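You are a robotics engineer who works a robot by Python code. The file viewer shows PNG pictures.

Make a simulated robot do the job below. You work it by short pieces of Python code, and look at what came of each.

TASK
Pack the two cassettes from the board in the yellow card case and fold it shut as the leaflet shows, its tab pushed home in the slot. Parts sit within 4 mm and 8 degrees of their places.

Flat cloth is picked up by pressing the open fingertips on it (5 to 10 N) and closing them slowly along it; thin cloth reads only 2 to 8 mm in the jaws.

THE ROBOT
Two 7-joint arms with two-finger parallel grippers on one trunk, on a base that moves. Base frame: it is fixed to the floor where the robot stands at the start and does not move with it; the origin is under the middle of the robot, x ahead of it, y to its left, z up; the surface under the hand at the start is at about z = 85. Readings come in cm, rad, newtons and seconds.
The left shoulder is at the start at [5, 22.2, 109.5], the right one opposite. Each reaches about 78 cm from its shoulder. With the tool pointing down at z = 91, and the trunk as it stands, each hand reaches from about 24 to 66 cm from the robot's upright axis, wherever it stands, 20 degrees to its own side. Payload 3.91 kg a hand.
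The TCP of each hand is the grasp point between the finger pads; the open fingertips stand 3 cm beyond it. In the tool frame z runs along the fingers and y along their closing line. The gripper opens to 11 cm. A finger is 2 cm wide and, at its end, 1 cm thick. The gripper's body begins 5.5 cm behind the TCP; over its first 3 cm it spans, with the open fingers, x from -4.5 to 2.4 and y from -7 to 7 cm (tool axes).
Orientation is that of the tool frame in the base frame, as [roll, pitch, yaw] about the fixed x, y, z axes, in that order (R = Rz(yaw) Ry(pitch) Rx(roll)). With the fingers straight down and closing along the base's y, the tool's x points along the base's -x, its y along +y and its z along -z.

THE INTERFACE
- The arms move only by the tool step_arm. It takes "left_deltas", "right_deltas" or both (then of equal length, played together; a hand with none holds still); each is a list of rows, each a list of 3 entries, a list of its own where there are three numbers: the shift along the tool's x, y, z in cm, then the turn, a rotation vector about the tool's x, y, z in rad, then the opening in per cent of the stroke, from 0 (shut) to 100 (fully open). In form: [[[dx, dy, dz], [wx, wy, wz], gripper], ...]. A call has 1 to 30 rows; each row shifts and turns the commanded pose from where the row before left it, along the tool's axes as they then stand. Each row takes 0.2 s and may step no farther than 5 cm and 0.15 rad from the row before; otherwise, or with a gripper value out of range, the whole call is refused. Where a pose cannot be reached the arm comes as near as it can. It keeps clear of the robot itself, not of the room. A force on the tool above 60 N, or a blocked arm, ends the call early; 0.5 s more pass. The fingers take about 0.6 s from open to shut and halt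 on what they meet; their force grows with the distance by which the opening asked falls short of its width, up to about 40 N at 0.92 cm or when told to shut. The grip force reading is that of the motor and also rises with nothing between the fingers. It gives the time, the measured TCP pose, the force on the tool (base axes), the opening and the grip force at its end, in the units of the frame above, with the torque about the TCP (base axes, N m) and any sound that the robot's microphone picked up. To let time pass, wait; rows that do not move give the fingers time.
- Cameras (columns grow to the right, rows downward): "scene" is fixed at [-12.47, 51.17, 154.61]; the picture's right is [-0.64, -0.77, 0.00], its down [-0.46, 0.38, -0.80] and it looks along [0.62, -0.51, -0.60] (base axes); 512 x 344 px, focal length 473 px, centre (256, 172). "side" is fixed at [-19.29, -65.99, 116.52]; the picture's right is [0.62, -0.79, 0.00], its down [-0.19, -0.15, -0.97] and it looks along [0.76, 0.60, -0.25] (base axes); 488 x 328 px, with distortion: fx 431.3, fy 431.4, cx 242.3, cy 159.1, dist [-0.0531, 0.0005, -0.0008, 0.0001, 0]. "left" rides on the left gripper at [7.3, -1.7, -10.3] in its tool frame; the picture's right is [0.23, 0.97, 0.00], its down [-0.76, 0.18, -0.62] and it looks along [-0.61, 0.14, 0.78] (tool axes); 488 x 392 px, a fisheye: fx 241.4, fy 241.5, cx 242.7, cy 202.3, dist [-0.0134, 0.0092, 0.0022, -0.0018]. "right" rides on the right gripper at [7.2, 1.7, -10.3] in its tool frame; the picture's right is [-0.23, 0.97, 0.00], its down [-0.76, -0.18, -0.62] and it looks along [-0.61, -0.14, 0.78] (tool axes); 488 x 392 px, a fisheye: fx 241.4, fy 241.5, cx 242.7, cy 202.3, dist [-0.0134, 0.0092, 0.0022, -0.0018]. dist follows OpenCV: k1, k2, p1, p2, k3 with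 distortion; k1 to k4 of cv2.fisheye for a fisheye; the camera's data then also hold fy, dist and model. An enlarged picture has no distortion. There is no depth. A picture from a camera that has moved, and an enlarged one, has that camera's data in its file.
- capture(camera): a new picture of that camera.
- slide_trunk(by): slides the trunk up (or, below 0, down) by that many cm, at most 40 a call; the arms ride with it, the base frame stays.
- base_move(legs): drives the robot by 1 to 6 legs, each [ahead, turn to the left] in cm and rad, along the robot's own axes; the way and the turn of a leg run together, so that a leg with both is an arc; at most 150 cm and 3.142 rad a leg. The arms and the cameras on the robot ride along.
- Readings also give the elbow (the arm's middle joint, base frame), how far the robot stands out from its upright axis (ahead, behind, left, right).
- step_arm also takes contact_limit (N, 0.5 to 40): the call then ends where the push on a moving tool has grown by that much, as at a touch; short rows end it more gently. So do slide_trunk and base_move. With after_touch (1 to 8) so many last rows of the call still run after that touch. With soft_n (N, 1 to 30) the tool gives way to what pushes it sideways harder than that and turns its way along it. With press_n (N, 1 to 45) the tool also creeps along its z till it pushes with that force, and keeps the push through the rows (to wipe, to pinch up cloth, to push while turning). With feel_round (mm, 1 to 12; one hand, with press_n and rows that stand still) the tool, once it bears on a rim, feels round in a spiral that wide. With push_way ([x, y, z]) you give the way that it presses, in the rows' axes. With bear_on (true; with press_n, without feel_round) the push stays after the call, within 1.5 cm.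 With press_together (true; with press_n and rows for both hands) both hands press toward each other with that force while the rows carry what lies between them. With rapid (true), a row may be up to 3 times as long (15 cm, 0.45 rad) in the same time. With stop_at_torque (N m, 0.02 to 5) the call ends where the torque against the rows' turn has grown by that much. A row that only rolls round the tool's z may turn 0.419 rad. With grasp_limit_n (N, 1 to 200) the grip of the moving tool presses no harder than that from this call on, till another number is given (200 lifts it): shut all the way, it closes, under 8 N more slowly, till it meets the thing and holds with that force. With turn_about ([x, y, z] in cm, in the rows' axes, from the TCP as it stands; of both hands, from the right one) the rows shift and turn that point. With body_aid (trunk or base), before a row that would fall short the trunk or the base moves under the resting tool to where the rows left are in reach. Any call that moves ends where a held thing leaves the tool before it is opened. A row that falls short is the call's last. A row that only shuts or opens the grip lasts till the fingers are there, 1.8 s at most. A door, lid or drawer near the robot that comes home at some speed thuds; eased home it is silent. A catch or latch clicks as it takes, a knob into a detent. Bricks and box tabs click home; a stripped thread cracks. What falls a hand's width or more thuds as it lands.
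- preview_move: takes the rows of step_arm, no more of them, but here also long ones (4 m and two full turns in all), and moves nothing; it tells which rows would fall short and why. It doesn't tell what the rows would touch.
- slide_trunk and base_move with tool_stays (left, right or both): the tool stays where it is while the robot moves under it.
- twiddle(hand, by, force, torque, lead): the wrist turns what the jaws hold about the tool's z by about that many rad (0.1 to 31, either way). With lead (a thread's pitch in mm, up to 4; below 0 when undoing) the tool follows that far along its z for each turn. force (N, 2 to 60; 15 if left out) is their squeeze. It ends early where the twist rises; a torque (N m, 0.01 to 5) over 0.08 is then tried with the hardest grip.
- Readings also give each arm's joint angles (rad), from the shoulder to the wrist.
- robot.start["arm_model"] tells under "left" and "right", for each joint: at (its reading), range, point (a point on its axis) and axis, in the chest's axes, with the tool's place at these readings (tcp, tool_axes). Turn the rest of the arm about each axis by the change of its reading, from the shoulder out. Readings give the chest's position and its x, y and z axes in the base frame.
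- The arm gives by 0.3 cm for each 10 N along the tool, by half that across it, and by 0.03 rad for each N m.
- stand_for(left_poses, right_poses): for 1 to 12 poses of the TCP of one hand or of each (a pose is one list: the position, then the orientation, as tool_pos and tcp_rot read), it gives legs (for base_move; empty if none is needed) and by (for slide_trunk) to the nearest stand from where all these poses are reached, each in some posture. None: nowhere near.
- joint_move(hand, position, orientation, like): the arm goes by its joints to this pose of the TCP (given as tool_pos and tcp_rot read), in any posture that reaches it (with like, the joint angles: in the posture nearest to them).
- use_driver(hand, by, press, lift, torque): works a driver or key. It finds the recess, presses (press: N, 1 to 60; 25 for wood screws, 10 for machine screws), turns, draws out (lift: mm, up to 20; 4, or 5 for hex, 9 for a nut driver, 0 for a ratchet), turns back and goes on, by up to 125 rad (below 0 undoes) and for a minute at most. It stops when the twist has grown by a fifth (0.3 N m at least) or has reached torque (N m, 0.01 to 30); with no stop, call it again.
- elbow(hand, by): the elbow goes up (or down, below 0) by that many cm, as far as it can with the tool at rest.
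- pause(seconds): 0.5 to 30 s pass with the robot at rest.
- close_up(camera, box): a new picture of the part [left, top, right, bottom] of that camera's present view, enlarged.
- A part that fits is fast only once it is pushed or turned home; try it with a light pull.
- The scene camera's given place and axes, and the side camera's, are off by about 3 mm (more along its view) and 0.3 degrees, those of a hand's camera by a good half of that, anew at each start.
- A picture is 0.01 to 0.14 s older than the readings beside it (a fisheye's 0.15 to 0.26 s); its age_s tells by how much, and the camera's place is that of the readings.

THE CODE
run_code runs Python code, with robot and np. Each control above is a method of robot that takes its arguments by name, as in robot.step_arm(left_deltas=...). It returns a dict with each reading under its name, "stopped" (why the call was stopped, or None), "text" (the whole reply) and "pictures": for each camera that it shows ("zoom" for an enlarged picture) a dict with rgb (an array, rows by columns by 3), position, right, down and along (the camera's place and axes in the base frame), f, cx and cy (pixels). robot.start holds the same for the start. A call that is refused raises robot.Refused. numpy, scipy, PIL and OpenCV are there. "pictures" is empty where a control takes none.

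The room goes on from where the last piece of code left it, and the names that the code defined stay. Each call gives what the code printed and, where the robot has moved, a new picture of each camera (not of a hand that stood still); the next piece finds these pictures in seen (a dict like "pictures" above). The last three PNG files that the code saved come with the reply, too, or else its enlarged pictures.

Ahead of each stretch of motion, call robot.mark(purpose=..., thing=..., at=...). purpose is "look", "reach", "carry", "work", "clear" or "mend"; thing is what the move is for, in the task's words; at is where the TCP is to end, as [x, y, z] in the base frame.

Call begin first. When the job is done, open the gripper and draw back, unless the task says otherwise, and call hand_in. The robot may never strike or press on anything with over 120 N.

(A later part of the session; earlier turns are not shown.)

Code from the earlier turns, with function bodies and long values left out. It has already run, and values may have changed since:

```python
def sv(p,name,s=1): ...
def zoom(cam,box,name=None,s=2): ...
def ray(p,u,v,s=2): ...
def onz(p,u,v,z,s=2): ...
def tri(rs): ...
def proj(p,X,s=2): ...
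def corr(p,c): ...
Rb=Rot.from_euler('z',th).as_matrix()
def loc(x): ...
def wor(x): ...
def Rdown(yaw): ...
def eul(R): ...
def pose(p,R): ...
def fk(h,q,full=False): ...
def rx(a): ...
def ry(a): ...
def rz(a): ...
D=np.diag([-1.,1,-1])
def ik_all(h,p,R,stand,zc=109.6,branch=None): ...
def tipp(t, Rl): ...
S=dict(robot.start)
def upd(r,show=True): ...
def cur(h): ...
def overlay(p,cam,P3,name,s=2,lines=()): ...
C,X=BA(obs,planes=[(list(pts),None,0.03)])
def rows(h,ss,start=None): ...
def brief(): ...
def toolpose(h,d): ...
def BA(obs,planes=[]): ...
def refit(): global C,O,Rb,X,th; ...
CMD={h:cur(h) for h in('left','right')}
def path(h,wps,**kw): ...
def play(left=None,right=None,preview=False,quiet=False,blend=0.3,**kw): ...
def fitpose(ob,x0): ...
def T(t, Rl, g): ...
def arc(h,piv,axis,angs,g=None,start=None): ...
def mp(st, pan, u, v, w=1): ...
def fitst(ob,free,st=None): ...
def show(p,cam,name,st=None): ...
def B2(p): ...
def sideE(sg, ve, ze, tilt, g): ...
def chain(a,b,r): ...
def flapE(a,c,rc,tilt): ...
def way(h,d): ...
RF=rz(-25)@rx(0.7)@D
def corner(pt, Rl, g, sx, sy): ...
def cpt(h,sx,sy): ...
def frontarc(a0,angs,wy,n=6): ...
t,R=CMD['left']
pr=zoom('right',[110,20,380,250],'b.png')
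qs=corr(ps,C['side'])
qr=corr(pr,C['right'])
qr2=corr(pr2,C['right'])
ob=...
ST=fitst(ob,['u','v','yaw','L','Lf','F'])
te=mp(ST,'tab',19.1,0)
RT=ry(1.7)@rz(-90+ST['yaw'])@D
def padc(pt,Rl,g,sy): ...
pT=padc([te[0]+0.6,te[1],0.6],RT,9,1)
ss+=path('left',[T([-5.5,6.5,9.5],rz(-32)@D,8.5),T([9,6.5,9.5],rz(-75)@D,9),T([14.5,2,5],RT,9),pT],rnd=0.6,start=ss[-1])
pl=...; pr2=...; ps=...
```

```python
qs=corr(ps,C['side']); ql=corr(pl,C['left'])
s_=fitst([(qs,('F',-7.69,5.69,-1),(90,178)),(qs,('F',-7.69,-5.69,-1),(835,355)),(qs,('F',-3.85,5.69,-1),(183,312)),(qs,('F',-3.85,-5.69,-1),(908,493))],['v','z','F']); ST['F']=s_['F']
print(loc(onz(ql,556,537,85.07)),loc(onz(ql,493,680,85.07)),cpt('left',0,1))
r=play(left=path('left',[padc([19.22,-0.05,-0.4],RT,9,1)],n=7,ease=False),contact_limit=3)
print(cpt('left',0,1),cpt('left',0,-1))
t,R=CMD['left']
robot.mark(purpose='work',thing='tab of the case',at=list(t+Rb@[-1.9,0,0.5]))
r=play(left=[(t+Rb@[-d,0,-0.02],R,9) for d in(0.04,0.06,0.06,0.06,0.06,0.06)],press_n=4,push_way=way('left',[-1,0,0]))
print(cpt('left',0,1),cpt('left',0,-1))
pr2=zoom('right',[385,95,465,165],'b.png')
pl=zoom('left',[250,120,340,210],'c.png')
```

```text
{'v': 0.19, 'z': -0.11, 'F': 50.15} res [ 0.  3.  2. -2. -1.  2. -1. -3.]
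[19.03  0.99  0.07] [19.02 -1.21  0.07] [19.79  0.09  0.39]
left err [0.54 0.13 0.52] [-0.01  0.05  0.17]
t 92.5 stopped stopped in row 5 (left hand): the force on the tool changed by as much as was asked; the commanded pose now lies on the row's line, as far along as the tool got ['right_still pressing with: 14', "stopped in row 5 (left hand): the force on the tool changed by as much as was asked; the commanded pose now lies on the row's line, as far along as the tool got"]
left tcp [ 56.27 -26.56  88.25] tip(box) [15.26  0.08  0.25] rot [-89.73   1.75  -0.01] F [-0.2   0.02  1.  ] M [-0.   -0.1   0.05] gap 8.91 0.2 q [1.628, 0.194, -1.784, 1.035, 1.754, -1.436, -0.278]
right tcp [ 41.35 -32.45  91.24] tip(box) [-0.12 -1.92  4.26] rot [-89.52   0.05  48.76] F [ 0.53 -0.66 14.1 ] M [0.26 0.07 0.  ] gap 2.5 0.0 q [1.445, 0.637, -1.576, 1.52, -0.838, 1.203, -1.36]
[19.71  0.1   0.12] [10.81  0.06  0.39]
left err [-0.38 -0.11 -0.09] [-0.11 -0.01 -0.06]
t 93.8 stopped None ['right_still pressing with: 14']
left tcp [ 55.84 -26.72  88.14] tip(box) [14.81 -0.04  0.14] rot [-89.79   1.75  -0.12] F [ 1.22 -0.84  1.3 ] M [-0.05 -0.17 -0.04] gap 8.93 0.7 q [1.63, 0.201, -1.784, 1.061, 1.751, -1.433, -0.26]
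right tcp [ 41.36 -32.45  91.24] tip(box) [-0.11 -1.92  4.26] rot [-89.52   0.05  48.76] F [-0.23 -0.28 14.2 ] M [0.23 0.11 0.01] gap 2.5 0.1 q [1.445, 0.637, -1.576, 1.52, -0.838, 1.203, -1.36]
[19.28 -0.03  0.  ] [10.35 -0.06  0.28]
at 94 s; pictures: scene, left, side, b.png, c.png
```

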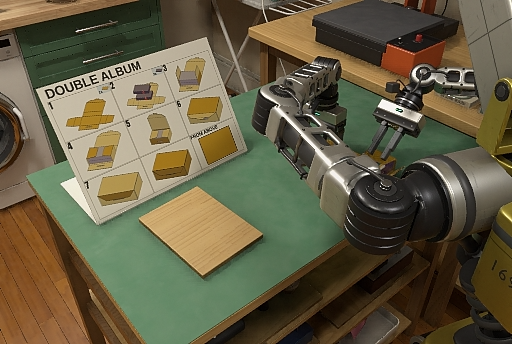

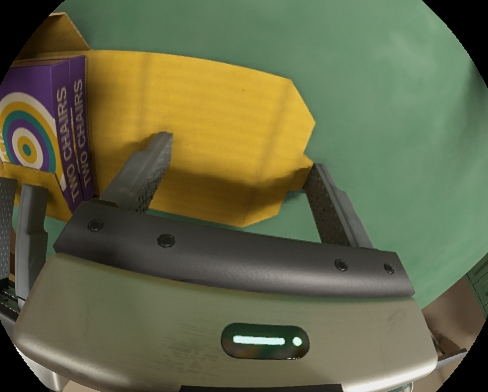

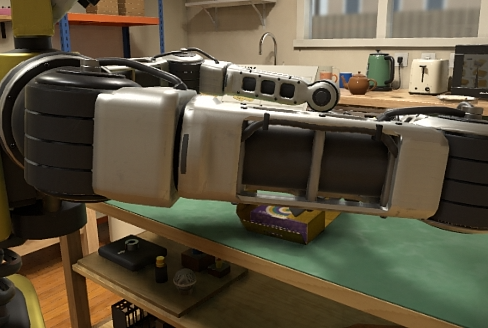

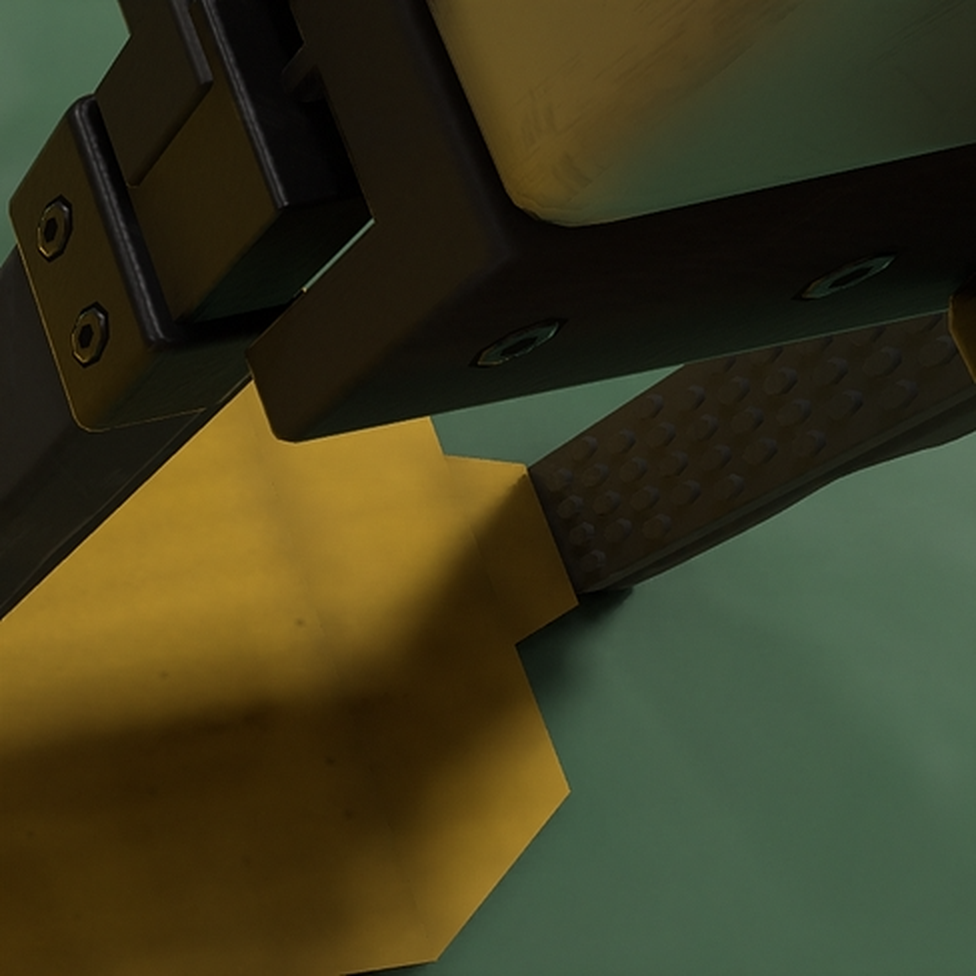

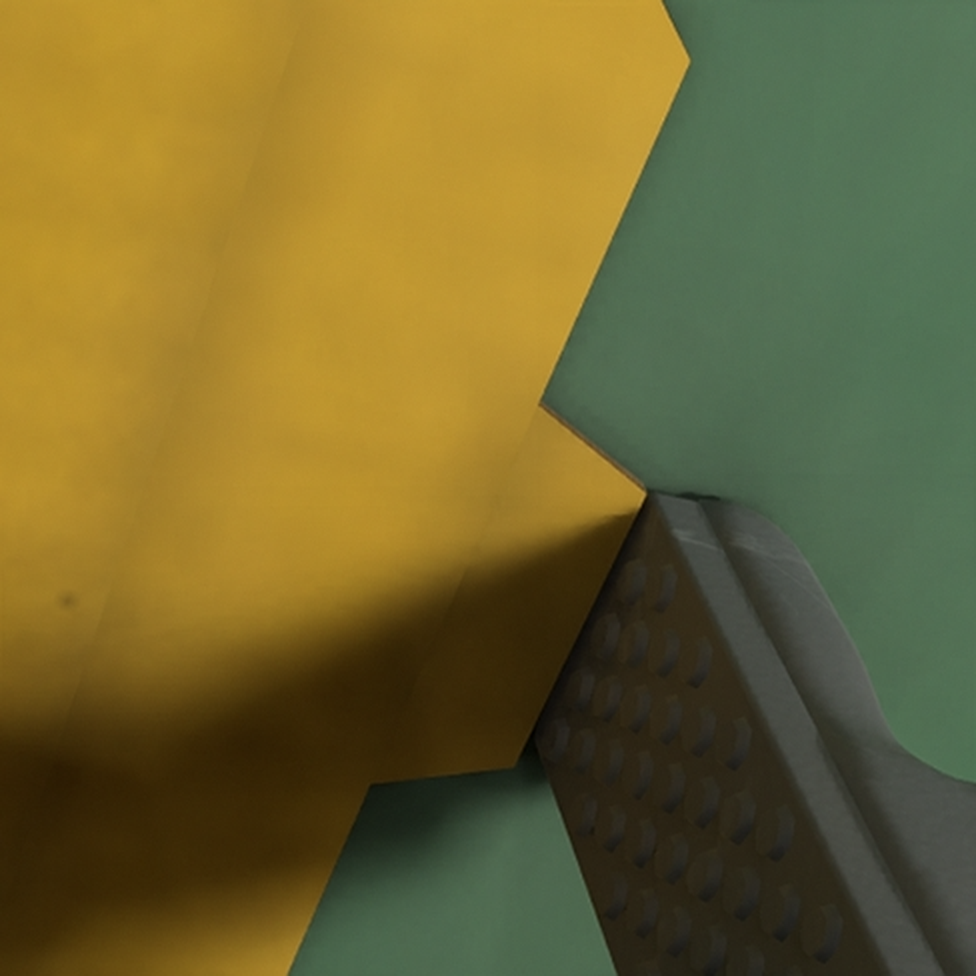

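```python
def fkw(h):
    p,R=fk(h,S[h+'_joint angles']); A=rz(np.degrees(-0.3612)); return A@p+[2.65,-12.98,109.58],A@R
def fkp(h,sx,sy):
    p,R=fkw(h); return loc(p+R@[sx,sy*S[h+'_finger_gap']/2,3])
tab0=fkp('left',0,1); print(tab0)
t,R=CMD['left']
r=play(left=[(t+Rb@[-(0.9-np.sqrt(0.81-z*z)),0,z],R,9) for z in(0,0,0,0.07,0.17,0.28,0.39,0.48,0.52)],press_n=3.5,push_way=way('left',[-1,0,0]))
print(cpt('left',0,1),fkp('left',0,1)-tab0)
pr2=zoom('right',[385,95,465,165],'b.png')
pl=zoom('left',[250,120,340,210],'c.png')
```

```text
[19.16  0.11 -0.14]
left err [-0.04  0.13 -0.02] [ 0.09 -0.28  0.12]
t 95.9 stopped None ['right_still pressing with: 14']
left tcp [ 55.62 -26.61  88.64] tip(box) [14.62  0.09  0.64] rot [-89.67   1.47  -0.07] F [5.13 0.05 0.3 ] M [ 0.   -0.14 -0.05] gap 8.99 2.0 q [1.641, 0.208, -1.777, 1.077, 1.749, -1.442, -0.248]
right tcp [ 41.37 -32.44  91.24] tip(box) [-0.1  -1.91  4.26] rot [-89.52   0.05  48.76] F [-0.64  0.57 13.8 ] M [0.25 0.08 0.01] gap 2.5 0.1 q [1.445, 0.637, -1.576, 1.52, -0.838, 1.204, -1.36]
[19.12  0.12  0.53] [-0.04  0.07  0.68]
at 96 s; pictures: scene, left, side, b.png, c.png
```

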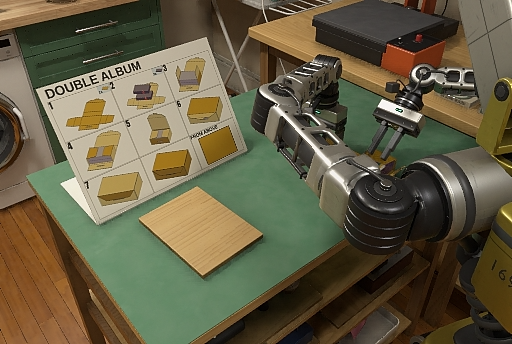

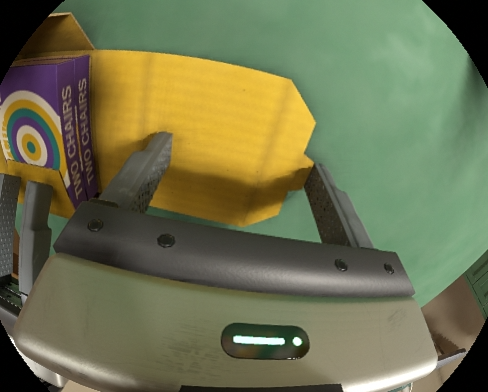

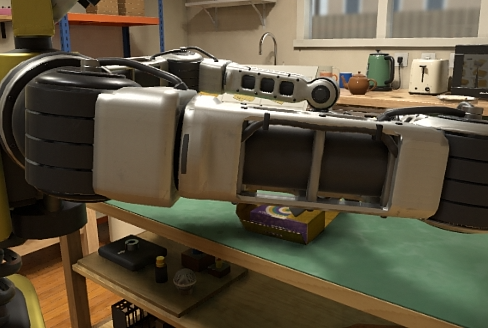

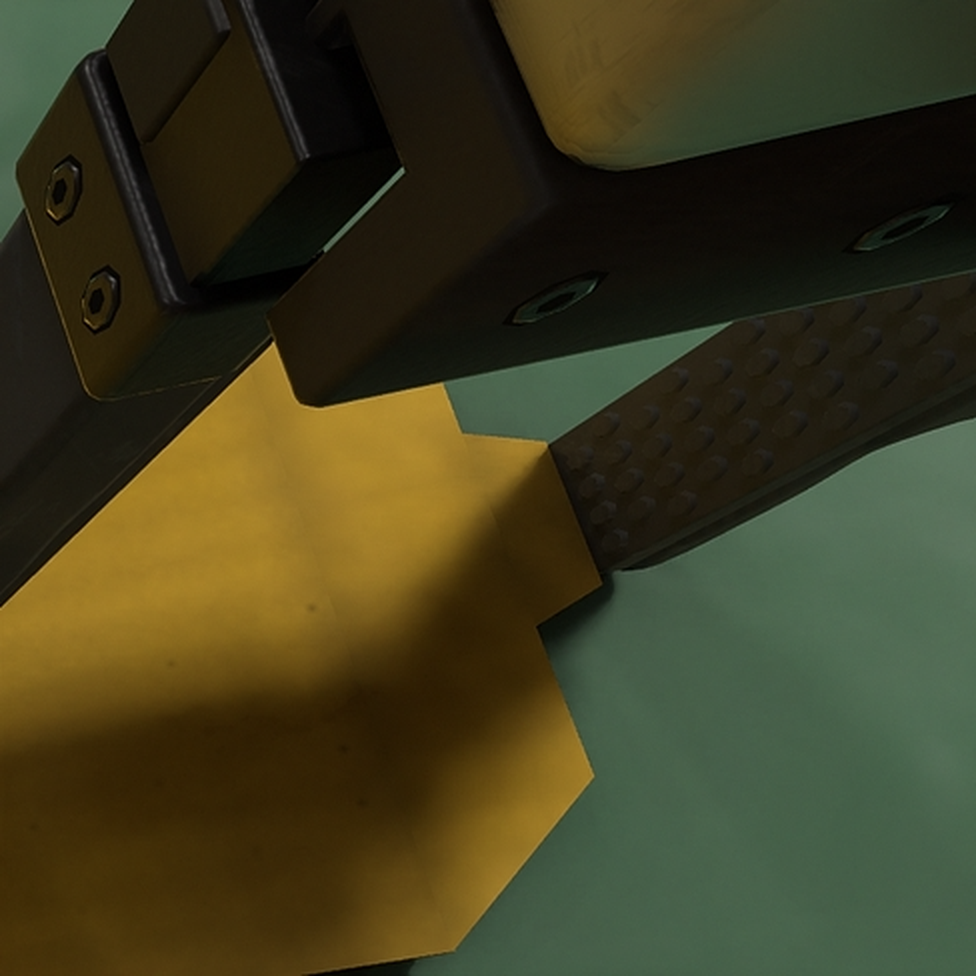

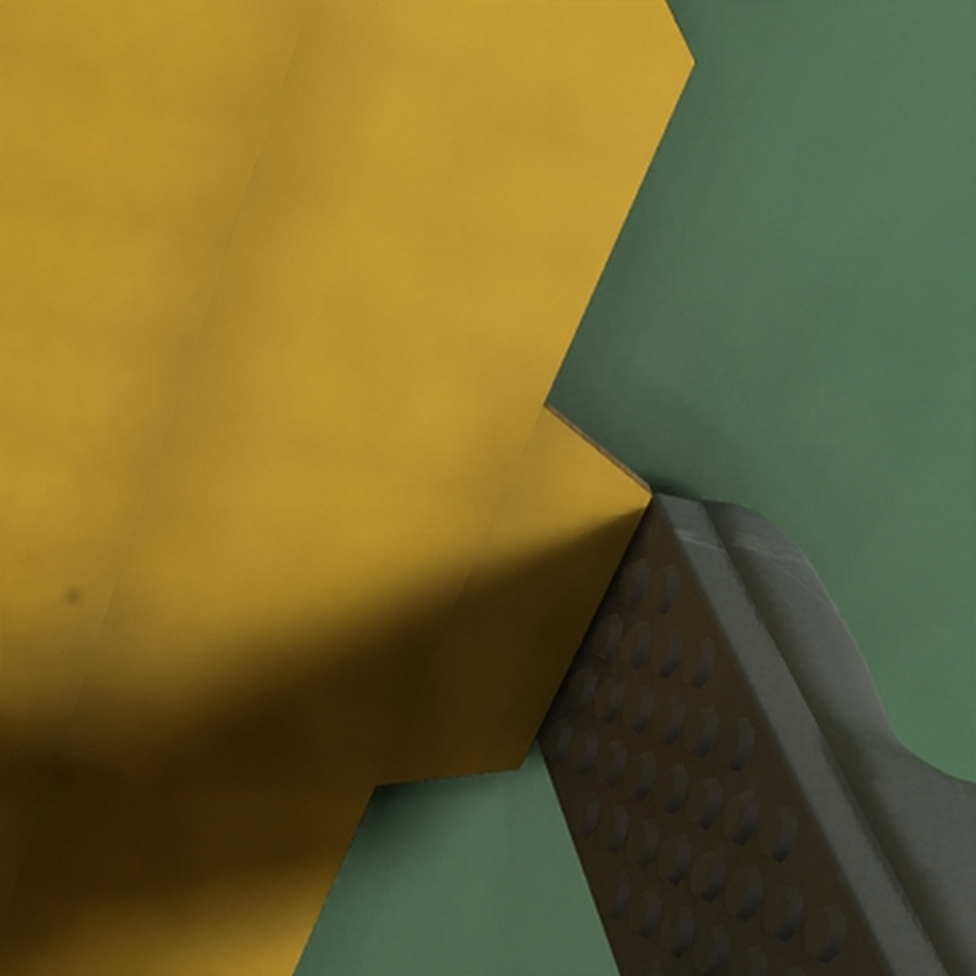

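```python
pr=zoom('right',[270,60,470,230]); show(pr,'right','a.png')
pl=zoom('left',[70,35,340,235]); show(pl,'left','b.png')
```

```text
at 96 s; pictures: a.png, b.png
```

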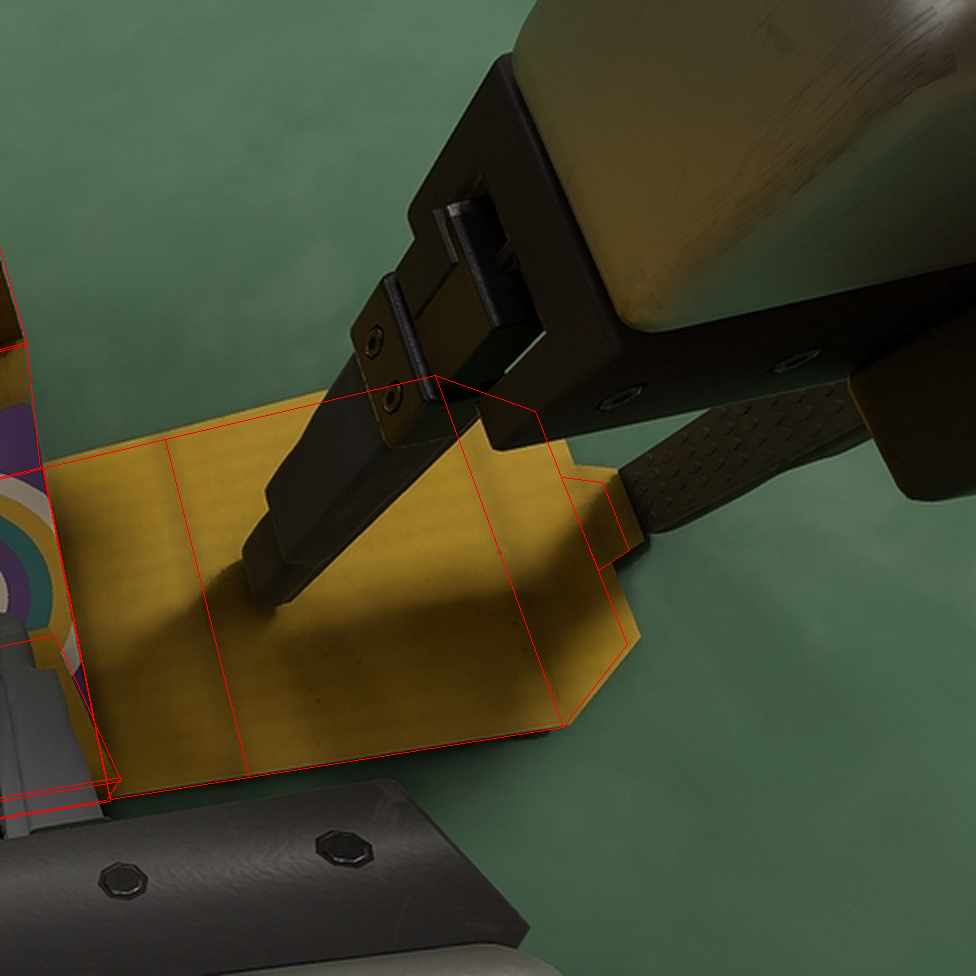

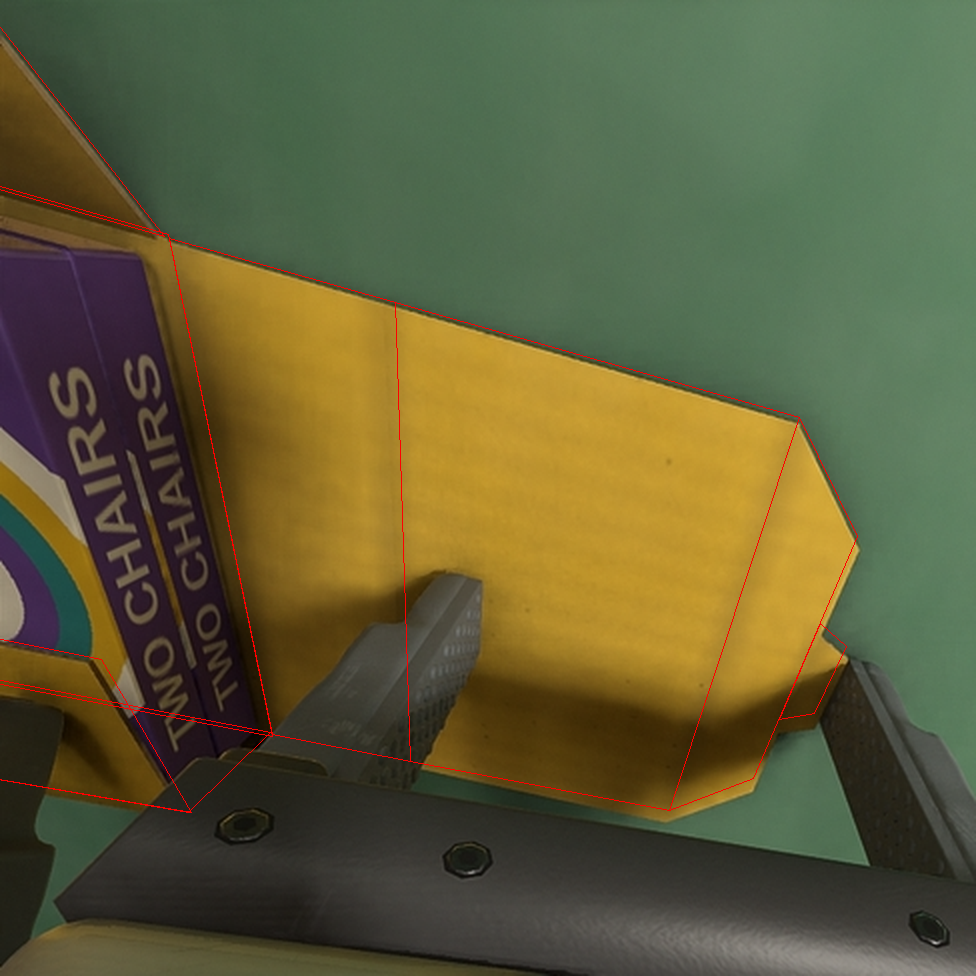

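```python
pv=cpt('left',0,1)
ss=arc('left',pv,[0,1,0],[-1,-2.2,-3.3,-4.0,-4.0])
r=play(left=ss,press_n=3.5,push_way=way('left',[-1,0,0]))
print(cpt('left',0,1),cpt('left',0,-1),fkp('left',0,1)-tab0)
pr2=zoom('right',[340,80,470,210],'b.png')
pl=zoom('left',[250,120,340,210],'c.png')
```

```text
left err [-0.11  0.03  0.08] [ 0.2   0.52 -0.17]
t 97.2 stopped None ['right_still pressing with: 14']
left tcp [ 55.3  -26.61  88.4 ] tip(box) [14.49  0.14  0.4 ] rot [-89.85  -2.04   0.18] F [-0.19  0.12  0.5 ] M [-0.01 -0.03  0.01] gap 8.9 0.1 q [1.651, 0.215, -1.799, 1.143, 1.696, -1.408, -0.187]
right tcp [ 41.36 -32.45  91.24] tip(box) [-0.11 -1.92  4.26] rot [-89.52   0.05  48.76] F [-0.66 -0.53 13.  ] M [0.24 0.06 0.01] gap 2.5 0.0 q [1.445, 0.637, -1.576, 1.52, -0.838, 1.203, -1.36]
[18.94  0.15  0.56] [10.04  0.13  0.24] [-0.2  -0.04  0.57]
at 97 s; pictures: scene, left, side, b.png, c.png
```

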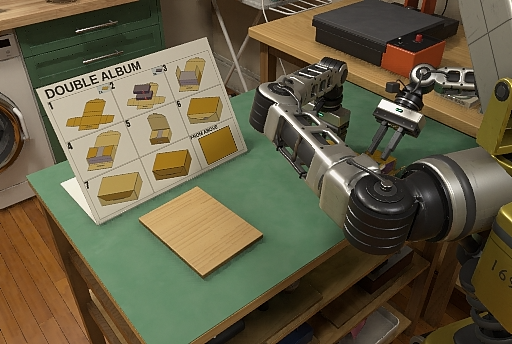

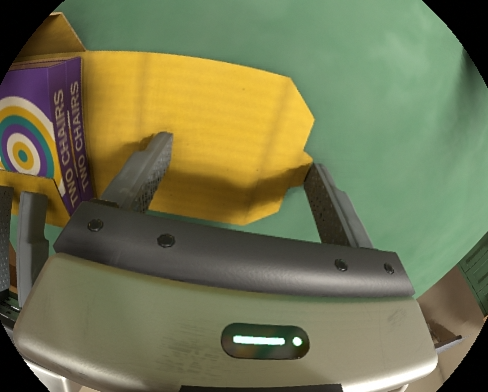

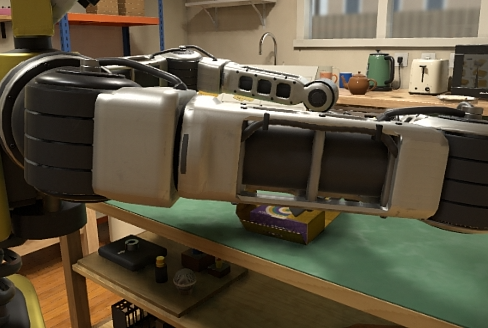

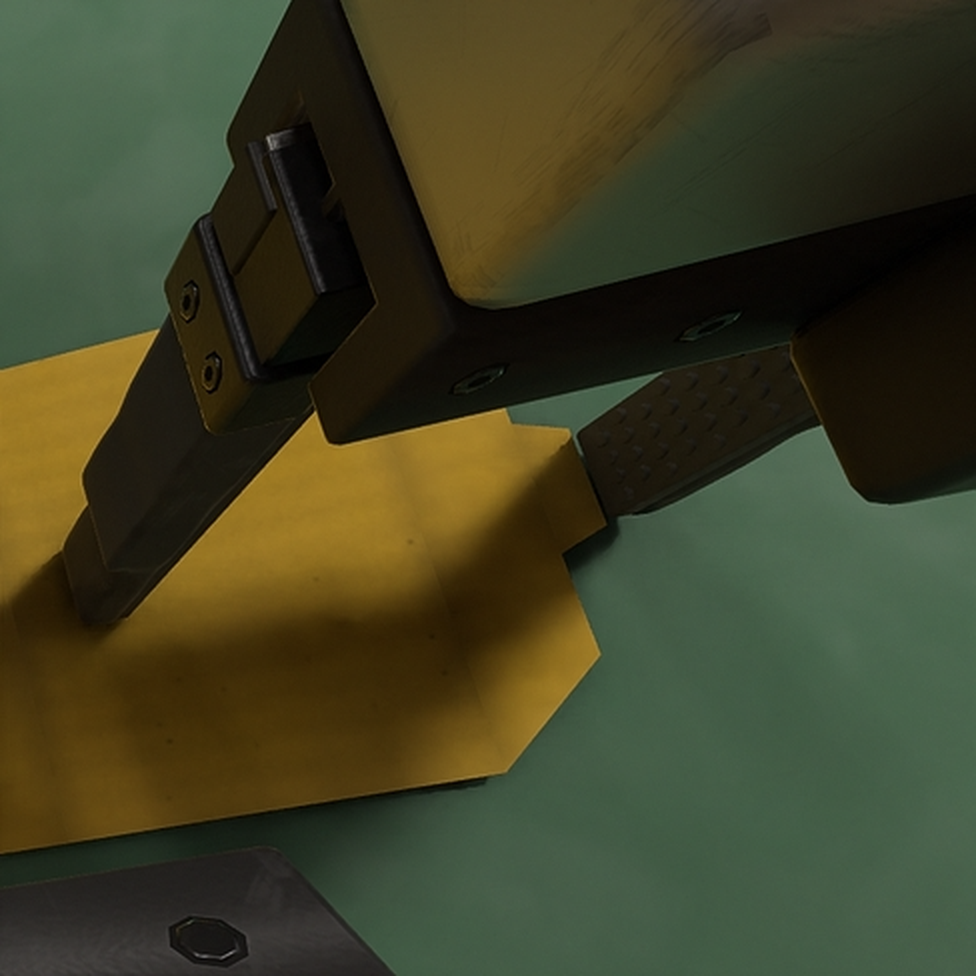

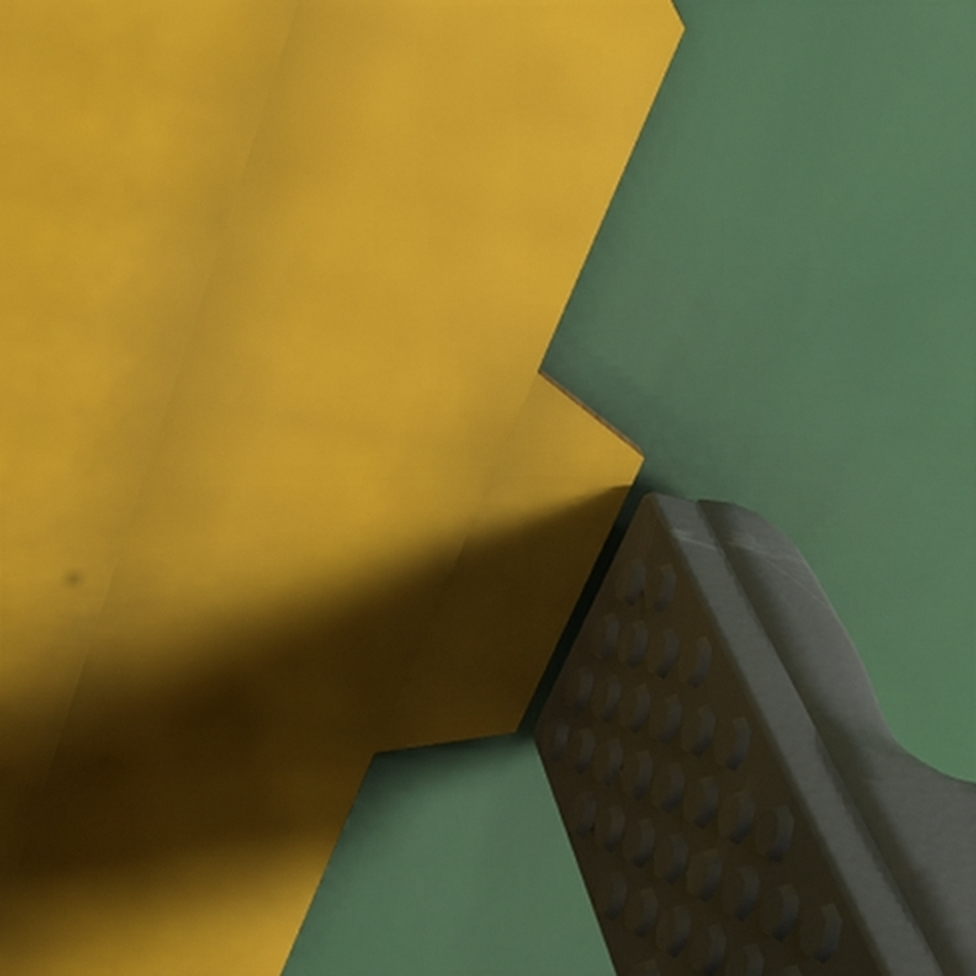

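```python
pr2=zoom('right',[385,95,465,165],'a.png')
pl=zoom('left',[250,120,340,210],'b.png')
ps=zoom('side',[232,205,312,258],'c.png',2);
```

```text
at 97 s; pictures: a.png, b.png, c.png
```

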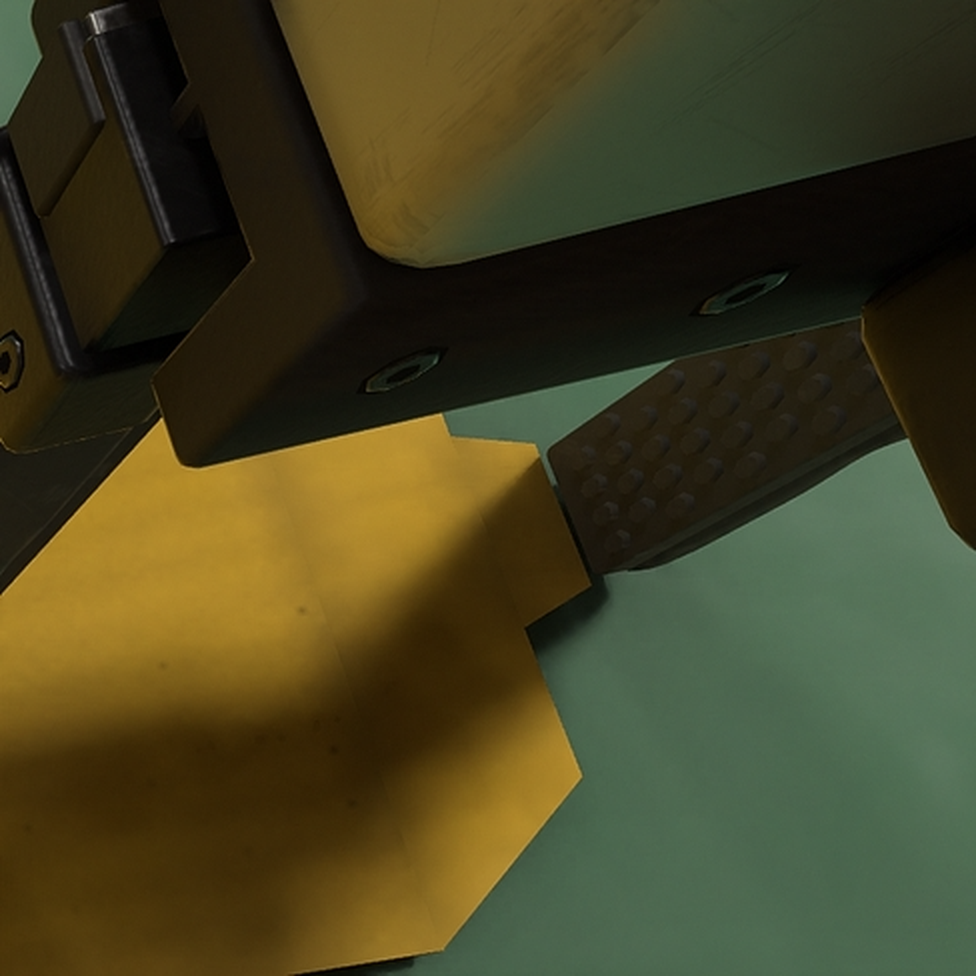

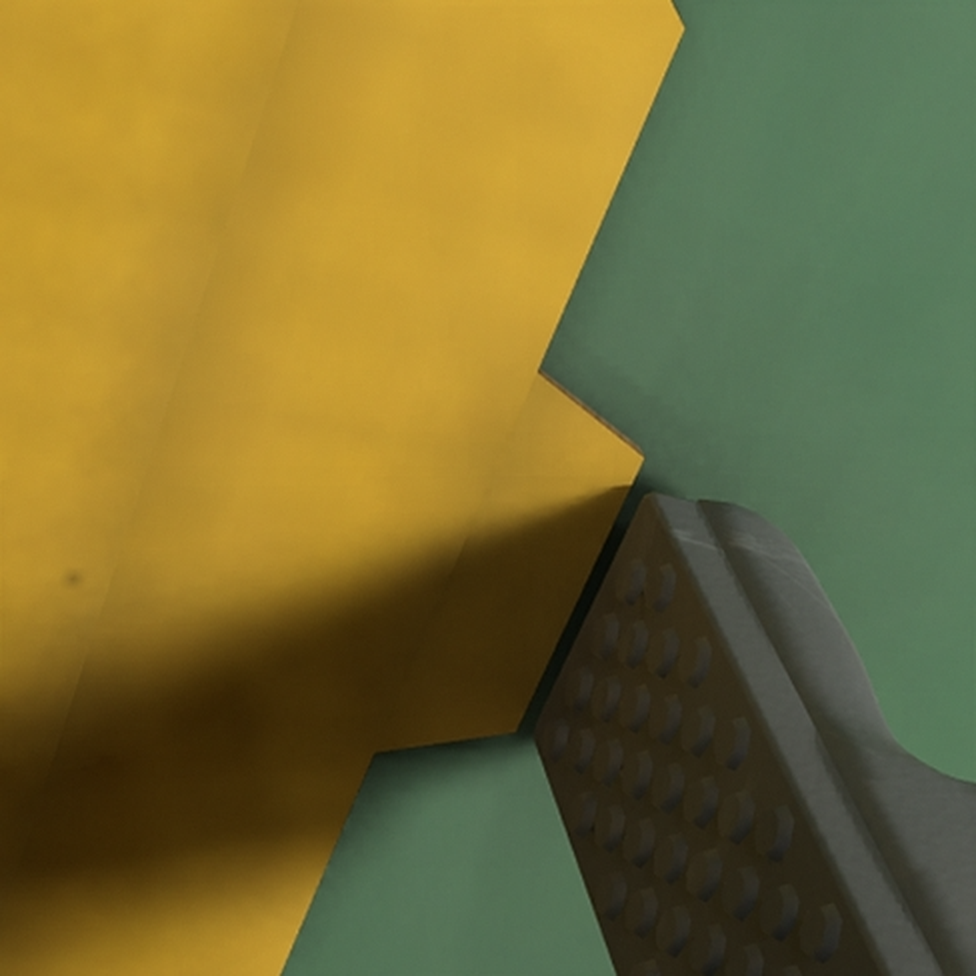

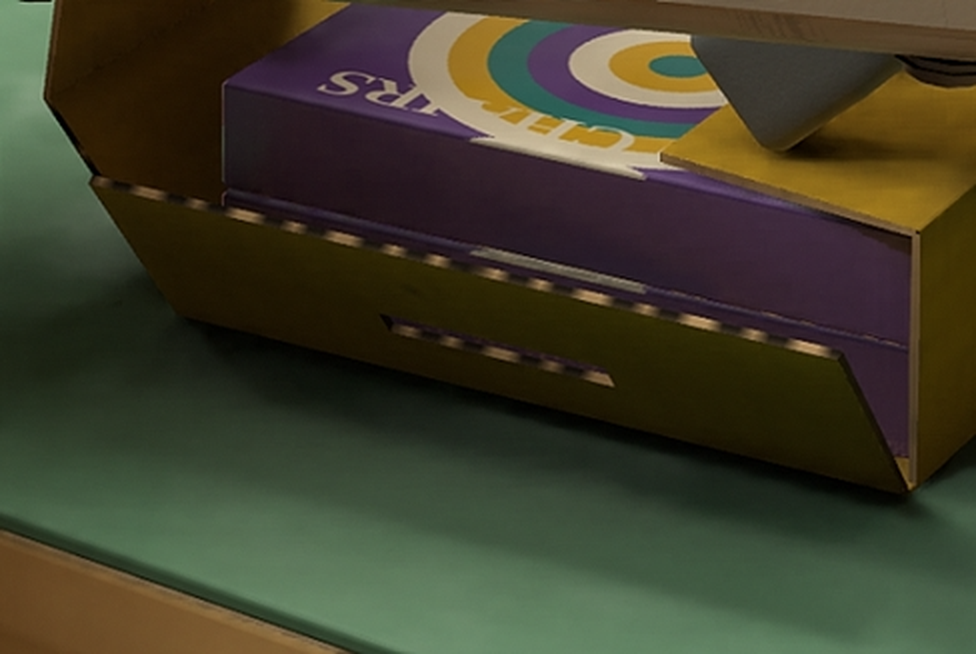

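```python
pv=cpt('left',0,1)
ss=[(p+Rb@[-0.02,0,-0.4*k],R,g) for (p,R,g),k in zip(arc('left',pv,[0,1,0],[2,4,5]),(0.3,0.75,1))]
robot.mark(purpose='mend',thing='tab of the case',at=list(ss[-1][0]))
r=play(left=ss,blend=0); print(cpt('left',0,1),fkp('left',0,1)-tab0)
t,R=CMD['left']
f=lambda a:15.2*np.array([np.cos(np.radians(a)),0,np.sin(np.radians(a))])
robot.mark(purpose='work',thing='lid of the case',at=list(t+Rb@(f(16)-f(2))))
r=play(left=[(t,R,9)]*4,press_n=2.5,push_way=way('left',[-1,0,0])); print(cpt('left',0,1),fkp('left',0,1)-tab0)
pl=zoom('left',[250,120,340,210],'a.png')
t,R=CMD['left']
r=play(left=[(t+Rb@(f(a)-f(2)),R,9) for a in(2,2.7,4.5,7,10,13,15,16)],press_n=2.5,push_way=way('left',[-1,0,-0.1])); print(cpt('left',0,1),fkp('left',0,1)-tab0)
pr2=zoom('right',[340,60,488,210],'b.png')
pl=zoom('left',[250,120,340,210],'c.png')
```

```text
left err [ 0.18 -0.19 -0.02] [-0.23 -0.09  0.13]
t 98.2 stopped None ['right_still pressing with: 14']
left tcp [ 55.74 -26.75  88.37] tip(box) [14.65 -0.06  0.37] rot [-89.73   2.9   -0.07] F [-0.09  0.11  0.9 ] M [0.01 0.02 0.01] gap 8.9 0.0 q [1.625, 0.199, -1.765, 1.047, 1.758, -1.454, -0.271]
right tcp [ 41.36 -32.45  91.24] tip(box) [-0.11 -1.92  4.26] rot [-89.52   0.05  48.76] F [-0.65  0.47 14.4 ] M [0.24 0.08 0.01] gap 2.5 0.0 q [1.445, 0.637, -1.576, 1.52, -0.838, 1.203, -1.36]
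[19.1  -0.04  0.15] [-0.2  -0.02  0.23]
left err [-0.21  0.06 -0.05] [-0.19 -0.49 -0.1 ]
t 99.1 stopped None ['right_still pressing with: 14']
left tcp [ 55.33 -26.55  88.34] tip(box) [14.29  0.18  0.34] rot [-89.96   2.5   -0.06] F [-0.01 -0.1   0.7 ] M [-0.01 -0.04  0.01] gap 8.91 0.1 q [1.627, 0.204, -1.766, 1.068, 1.754, -1.449, -0.257]
right tcp [ 41.36 -32.45  91.24] tip(box) [-0.11 -1.92  4.26] rot [-89.52   0.05  48.76] F [ 0.33  0.27 14.4 ] M [ 0.21  0.07 -0.02] gap 2.5 0.0 q [1.445, 0.637, -1.576, 1.52, -0.838, 1.203, -1.36]
[18.74  0.19  0.15] [-0.49 -0.05  0.23]
left err [-0.63 -0.1  -0.11] [0.09 0.24 0.06]
t 101.3 stopped None ['right_still pressing with: 14']
left tcp [ 54.14 -26.78  91.89] tip(box) [13.07  0.09  3.89] rot [-89.9    2.73   0.05] F [-0.48  0.25 -0.5 ] M [-0.01 -0.03  0.02] gap 8.93 0.0 q [1.684, 0.222, -1.726, 1.129, 1.775, -1.511, -0.208]
right tcp [ 41.36 -32.45  91.24] tip(box) [-0.11 -1.92  4.26] rot [-89.52   0.05  48.76] F [ 0.16 -0.42 13.7 ] M [ 0.23  0.08 -0.03] gap 2.5 0.0 q [1.445, 0.637, -1.576, 1.52, -0.838, 1.203, -1.36]
[17.53  0.1   3.68] [-1.65 -0.04  3.85]
at 101 s; pictures: scene, left, side, a.png, b.png, c.png
```

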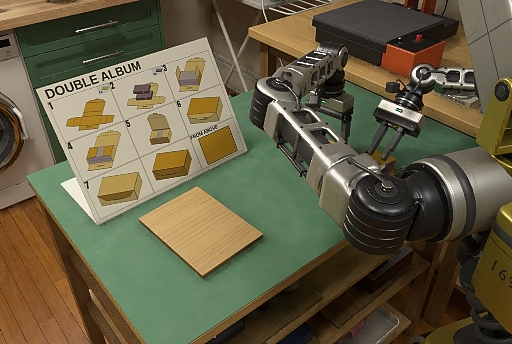

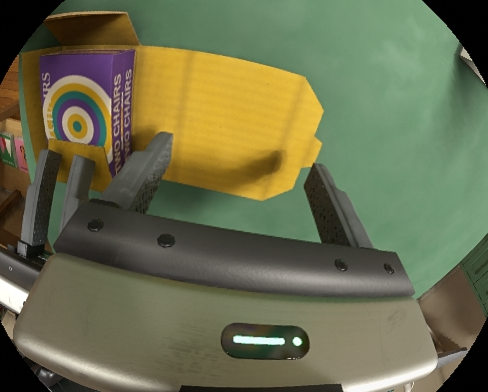

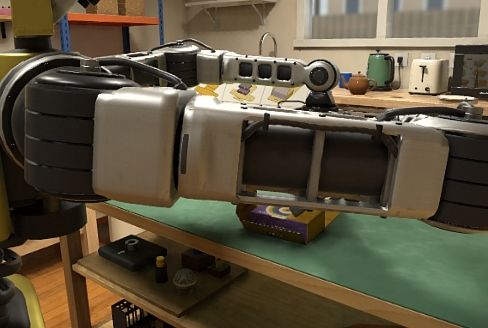

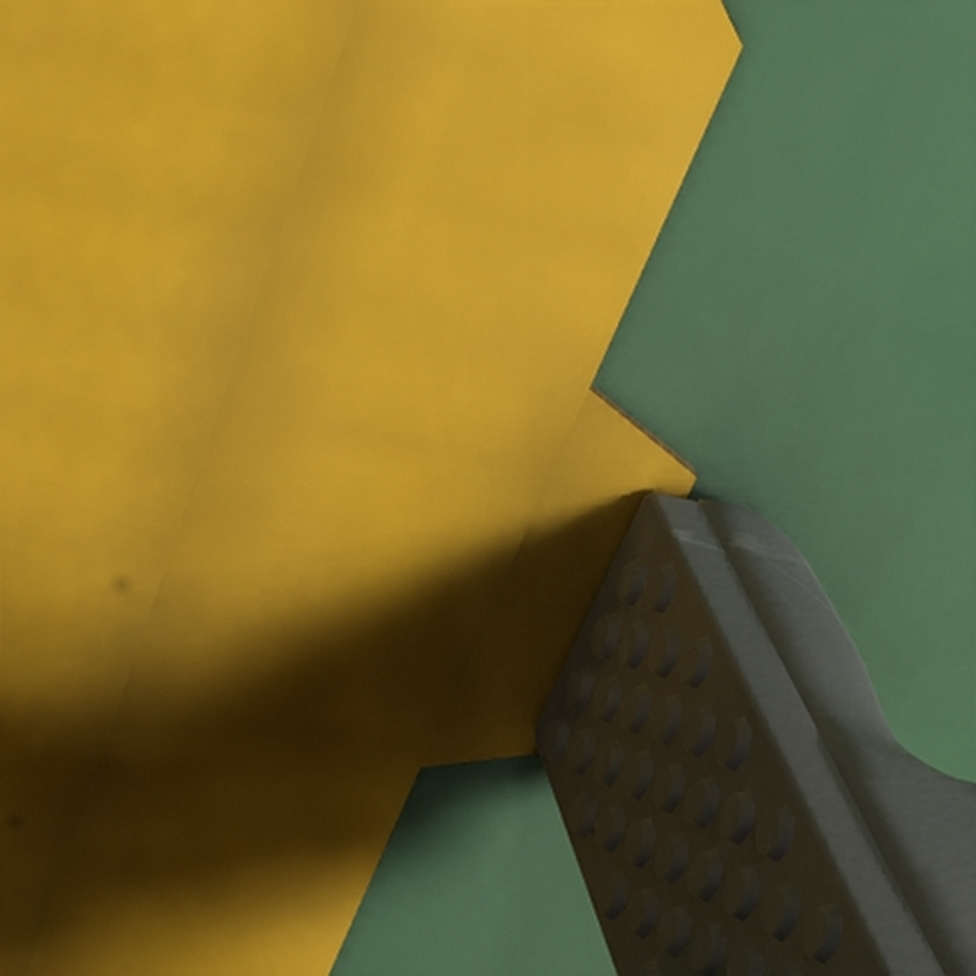

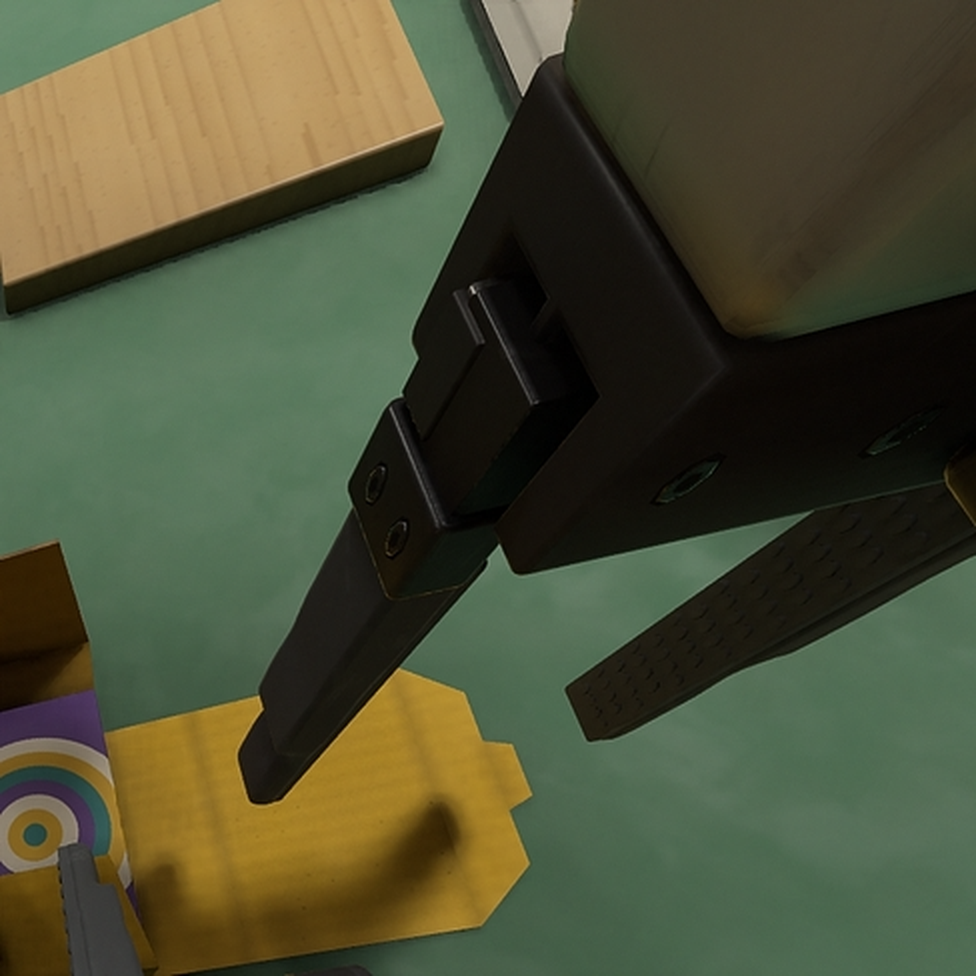

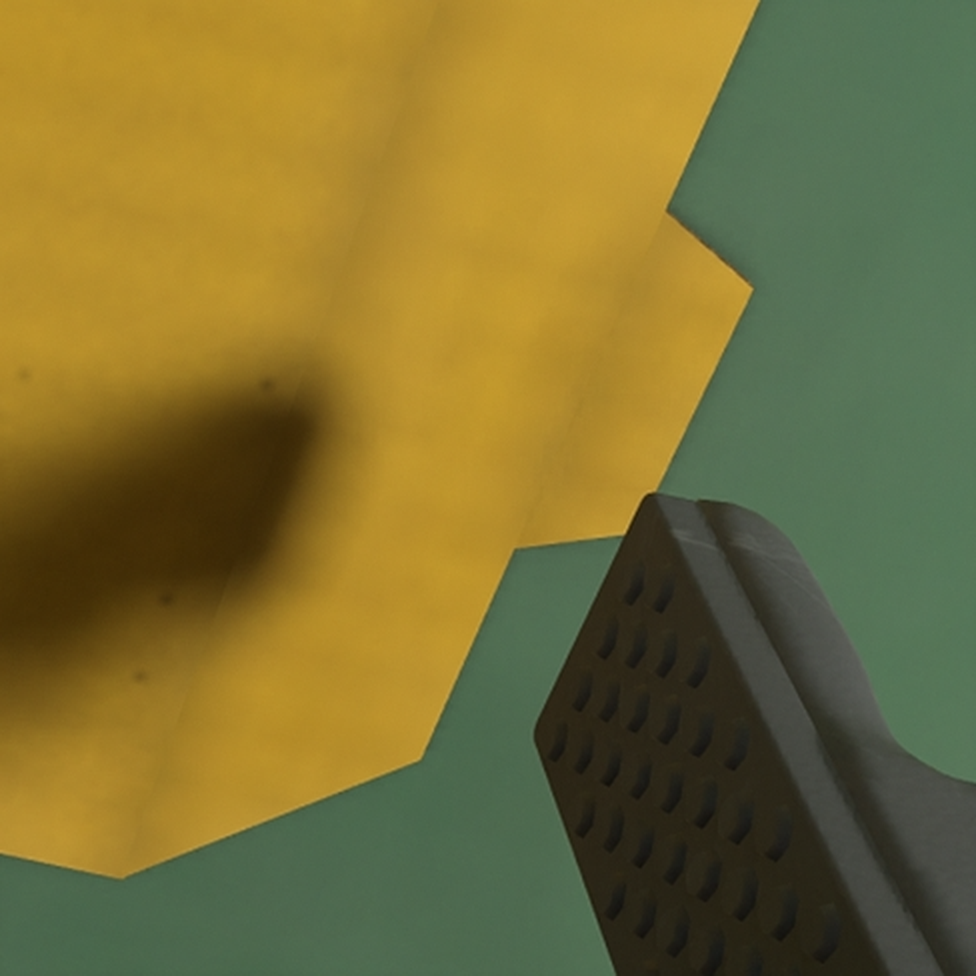

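```python
robot.mark(purpose='mend',thing='tab of the case',at=list(padc([19.1,-0.05,0],RT,9,1)[0]))
CMD['right']=cur('right')
r=play(right=[(*CMD['right'],2.5)],press_n=24,push_way=way('right',[0,0,-1]),bear_on=True,quiet=True)
ss=path('left',[padc([19.35,0,1.5],RT,9,1),padc([19.4,0,0.4],RT,9,1)],n=4)
r=play(left=ss,blend=0,quiet=True)
t,R=CMD['left']
r=play(left=[(t-[0,0,0.14*k],R,9) for k in range(1,7)],contact_limit=3)
print(cpt('left',0,1),fkp('left',0,1)-tab0)
t,R=CMD['left']
r=play(left=[(t+Rb@[-d,0,-0.03],R,9) for d in(0.04,0.06,0.06,0.06,0.06,0.06,0.06)],press_n=5,push_way=way('left',[-1,0,0]))
print(cpt('left',0,1),fkp('left',0,1)-tab0)
pr2=zoom('right',[385,95,465,165],'b.png')
pl=zoom('left',[250,120,340,210],'c.png')
```

```text
t 101.9 stopped None ['right_still pressing with: 24']
t 103.1 stopped None ['right_still pressing with: 24']
left err [0.05 0.02 0.53] [-0.19  0.09  0.06]
t 104.6 stopped stopped in row 5 (left hand): the force on the tool changed by as much as was asked; the commanded pose now lies on the row's line, as far along as the tool got ['right_still pressing with: 24', "stopped in row 5 (left hand): the force on the tool changed by as much as was asked; the commanded pose now lies on the row's line, as far along as the tool got"]
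left tcp [ 55.97 -26.66  88.22] tip(box) [14.95  0.    0.22] rot [-89.85   1.81  -0.18] F [ 0.85 -0.49  1.2 ] M [ 0.03 -0.04  0.03] gap 8.93 0.0 q [1.609, 0.197, -1.742, 1.042, 1.719, -1.457, -0.267]
right tcp [ 41.41 -32.35  91.35] tip(box) [-0.04 -1.81  4.39] rot [-89.45  -0.14  49.28] F [-0.45  0.45 23.5 ] M [0.37 0.16 0.03] gap 2.5 0.1 q [1.438, 0.635, -1.571, 1.513, -0.833, 1.203, -1.367]
[19.41  0.01  0.08] [ 0.17 -0.16  0.09]
left err [-0.27  0.05  0.04] [ 0.27 -0.37  0.11]
t 106.2 stopped None ['right_still pressing with: 24']
left tcp [ 55.64 -26.65  88.23] tip(box) [14.64  0.06  0.23] rot [-89.73   1.41   0.05] F [ 2.76 -0.5   0.4 ] M [ 0.01 -0.05  0.  ] gap 8.95 1.3 q [1.611, 0.206, -1.744, 1.072, 1.709, -1.45, -0.246]
right tcp [ 41.43 -32.36  91.35] tip(box) [-0.02 -1.82  4.39] rot [-89.45  -0.14  49.28] F [ 0.75  0.42 23.  ] M [ 0.41  0.17 -0.05] gap 2.5 0.0 q [1.438, 0.635, -1.571, 1.513, -0.833, 1.203, -1.367]
[19.12  0.08  0.12] [-0.1  -0.1   0.07]
at 106 s; pictures: scene, left, side, b.png, c.png
```

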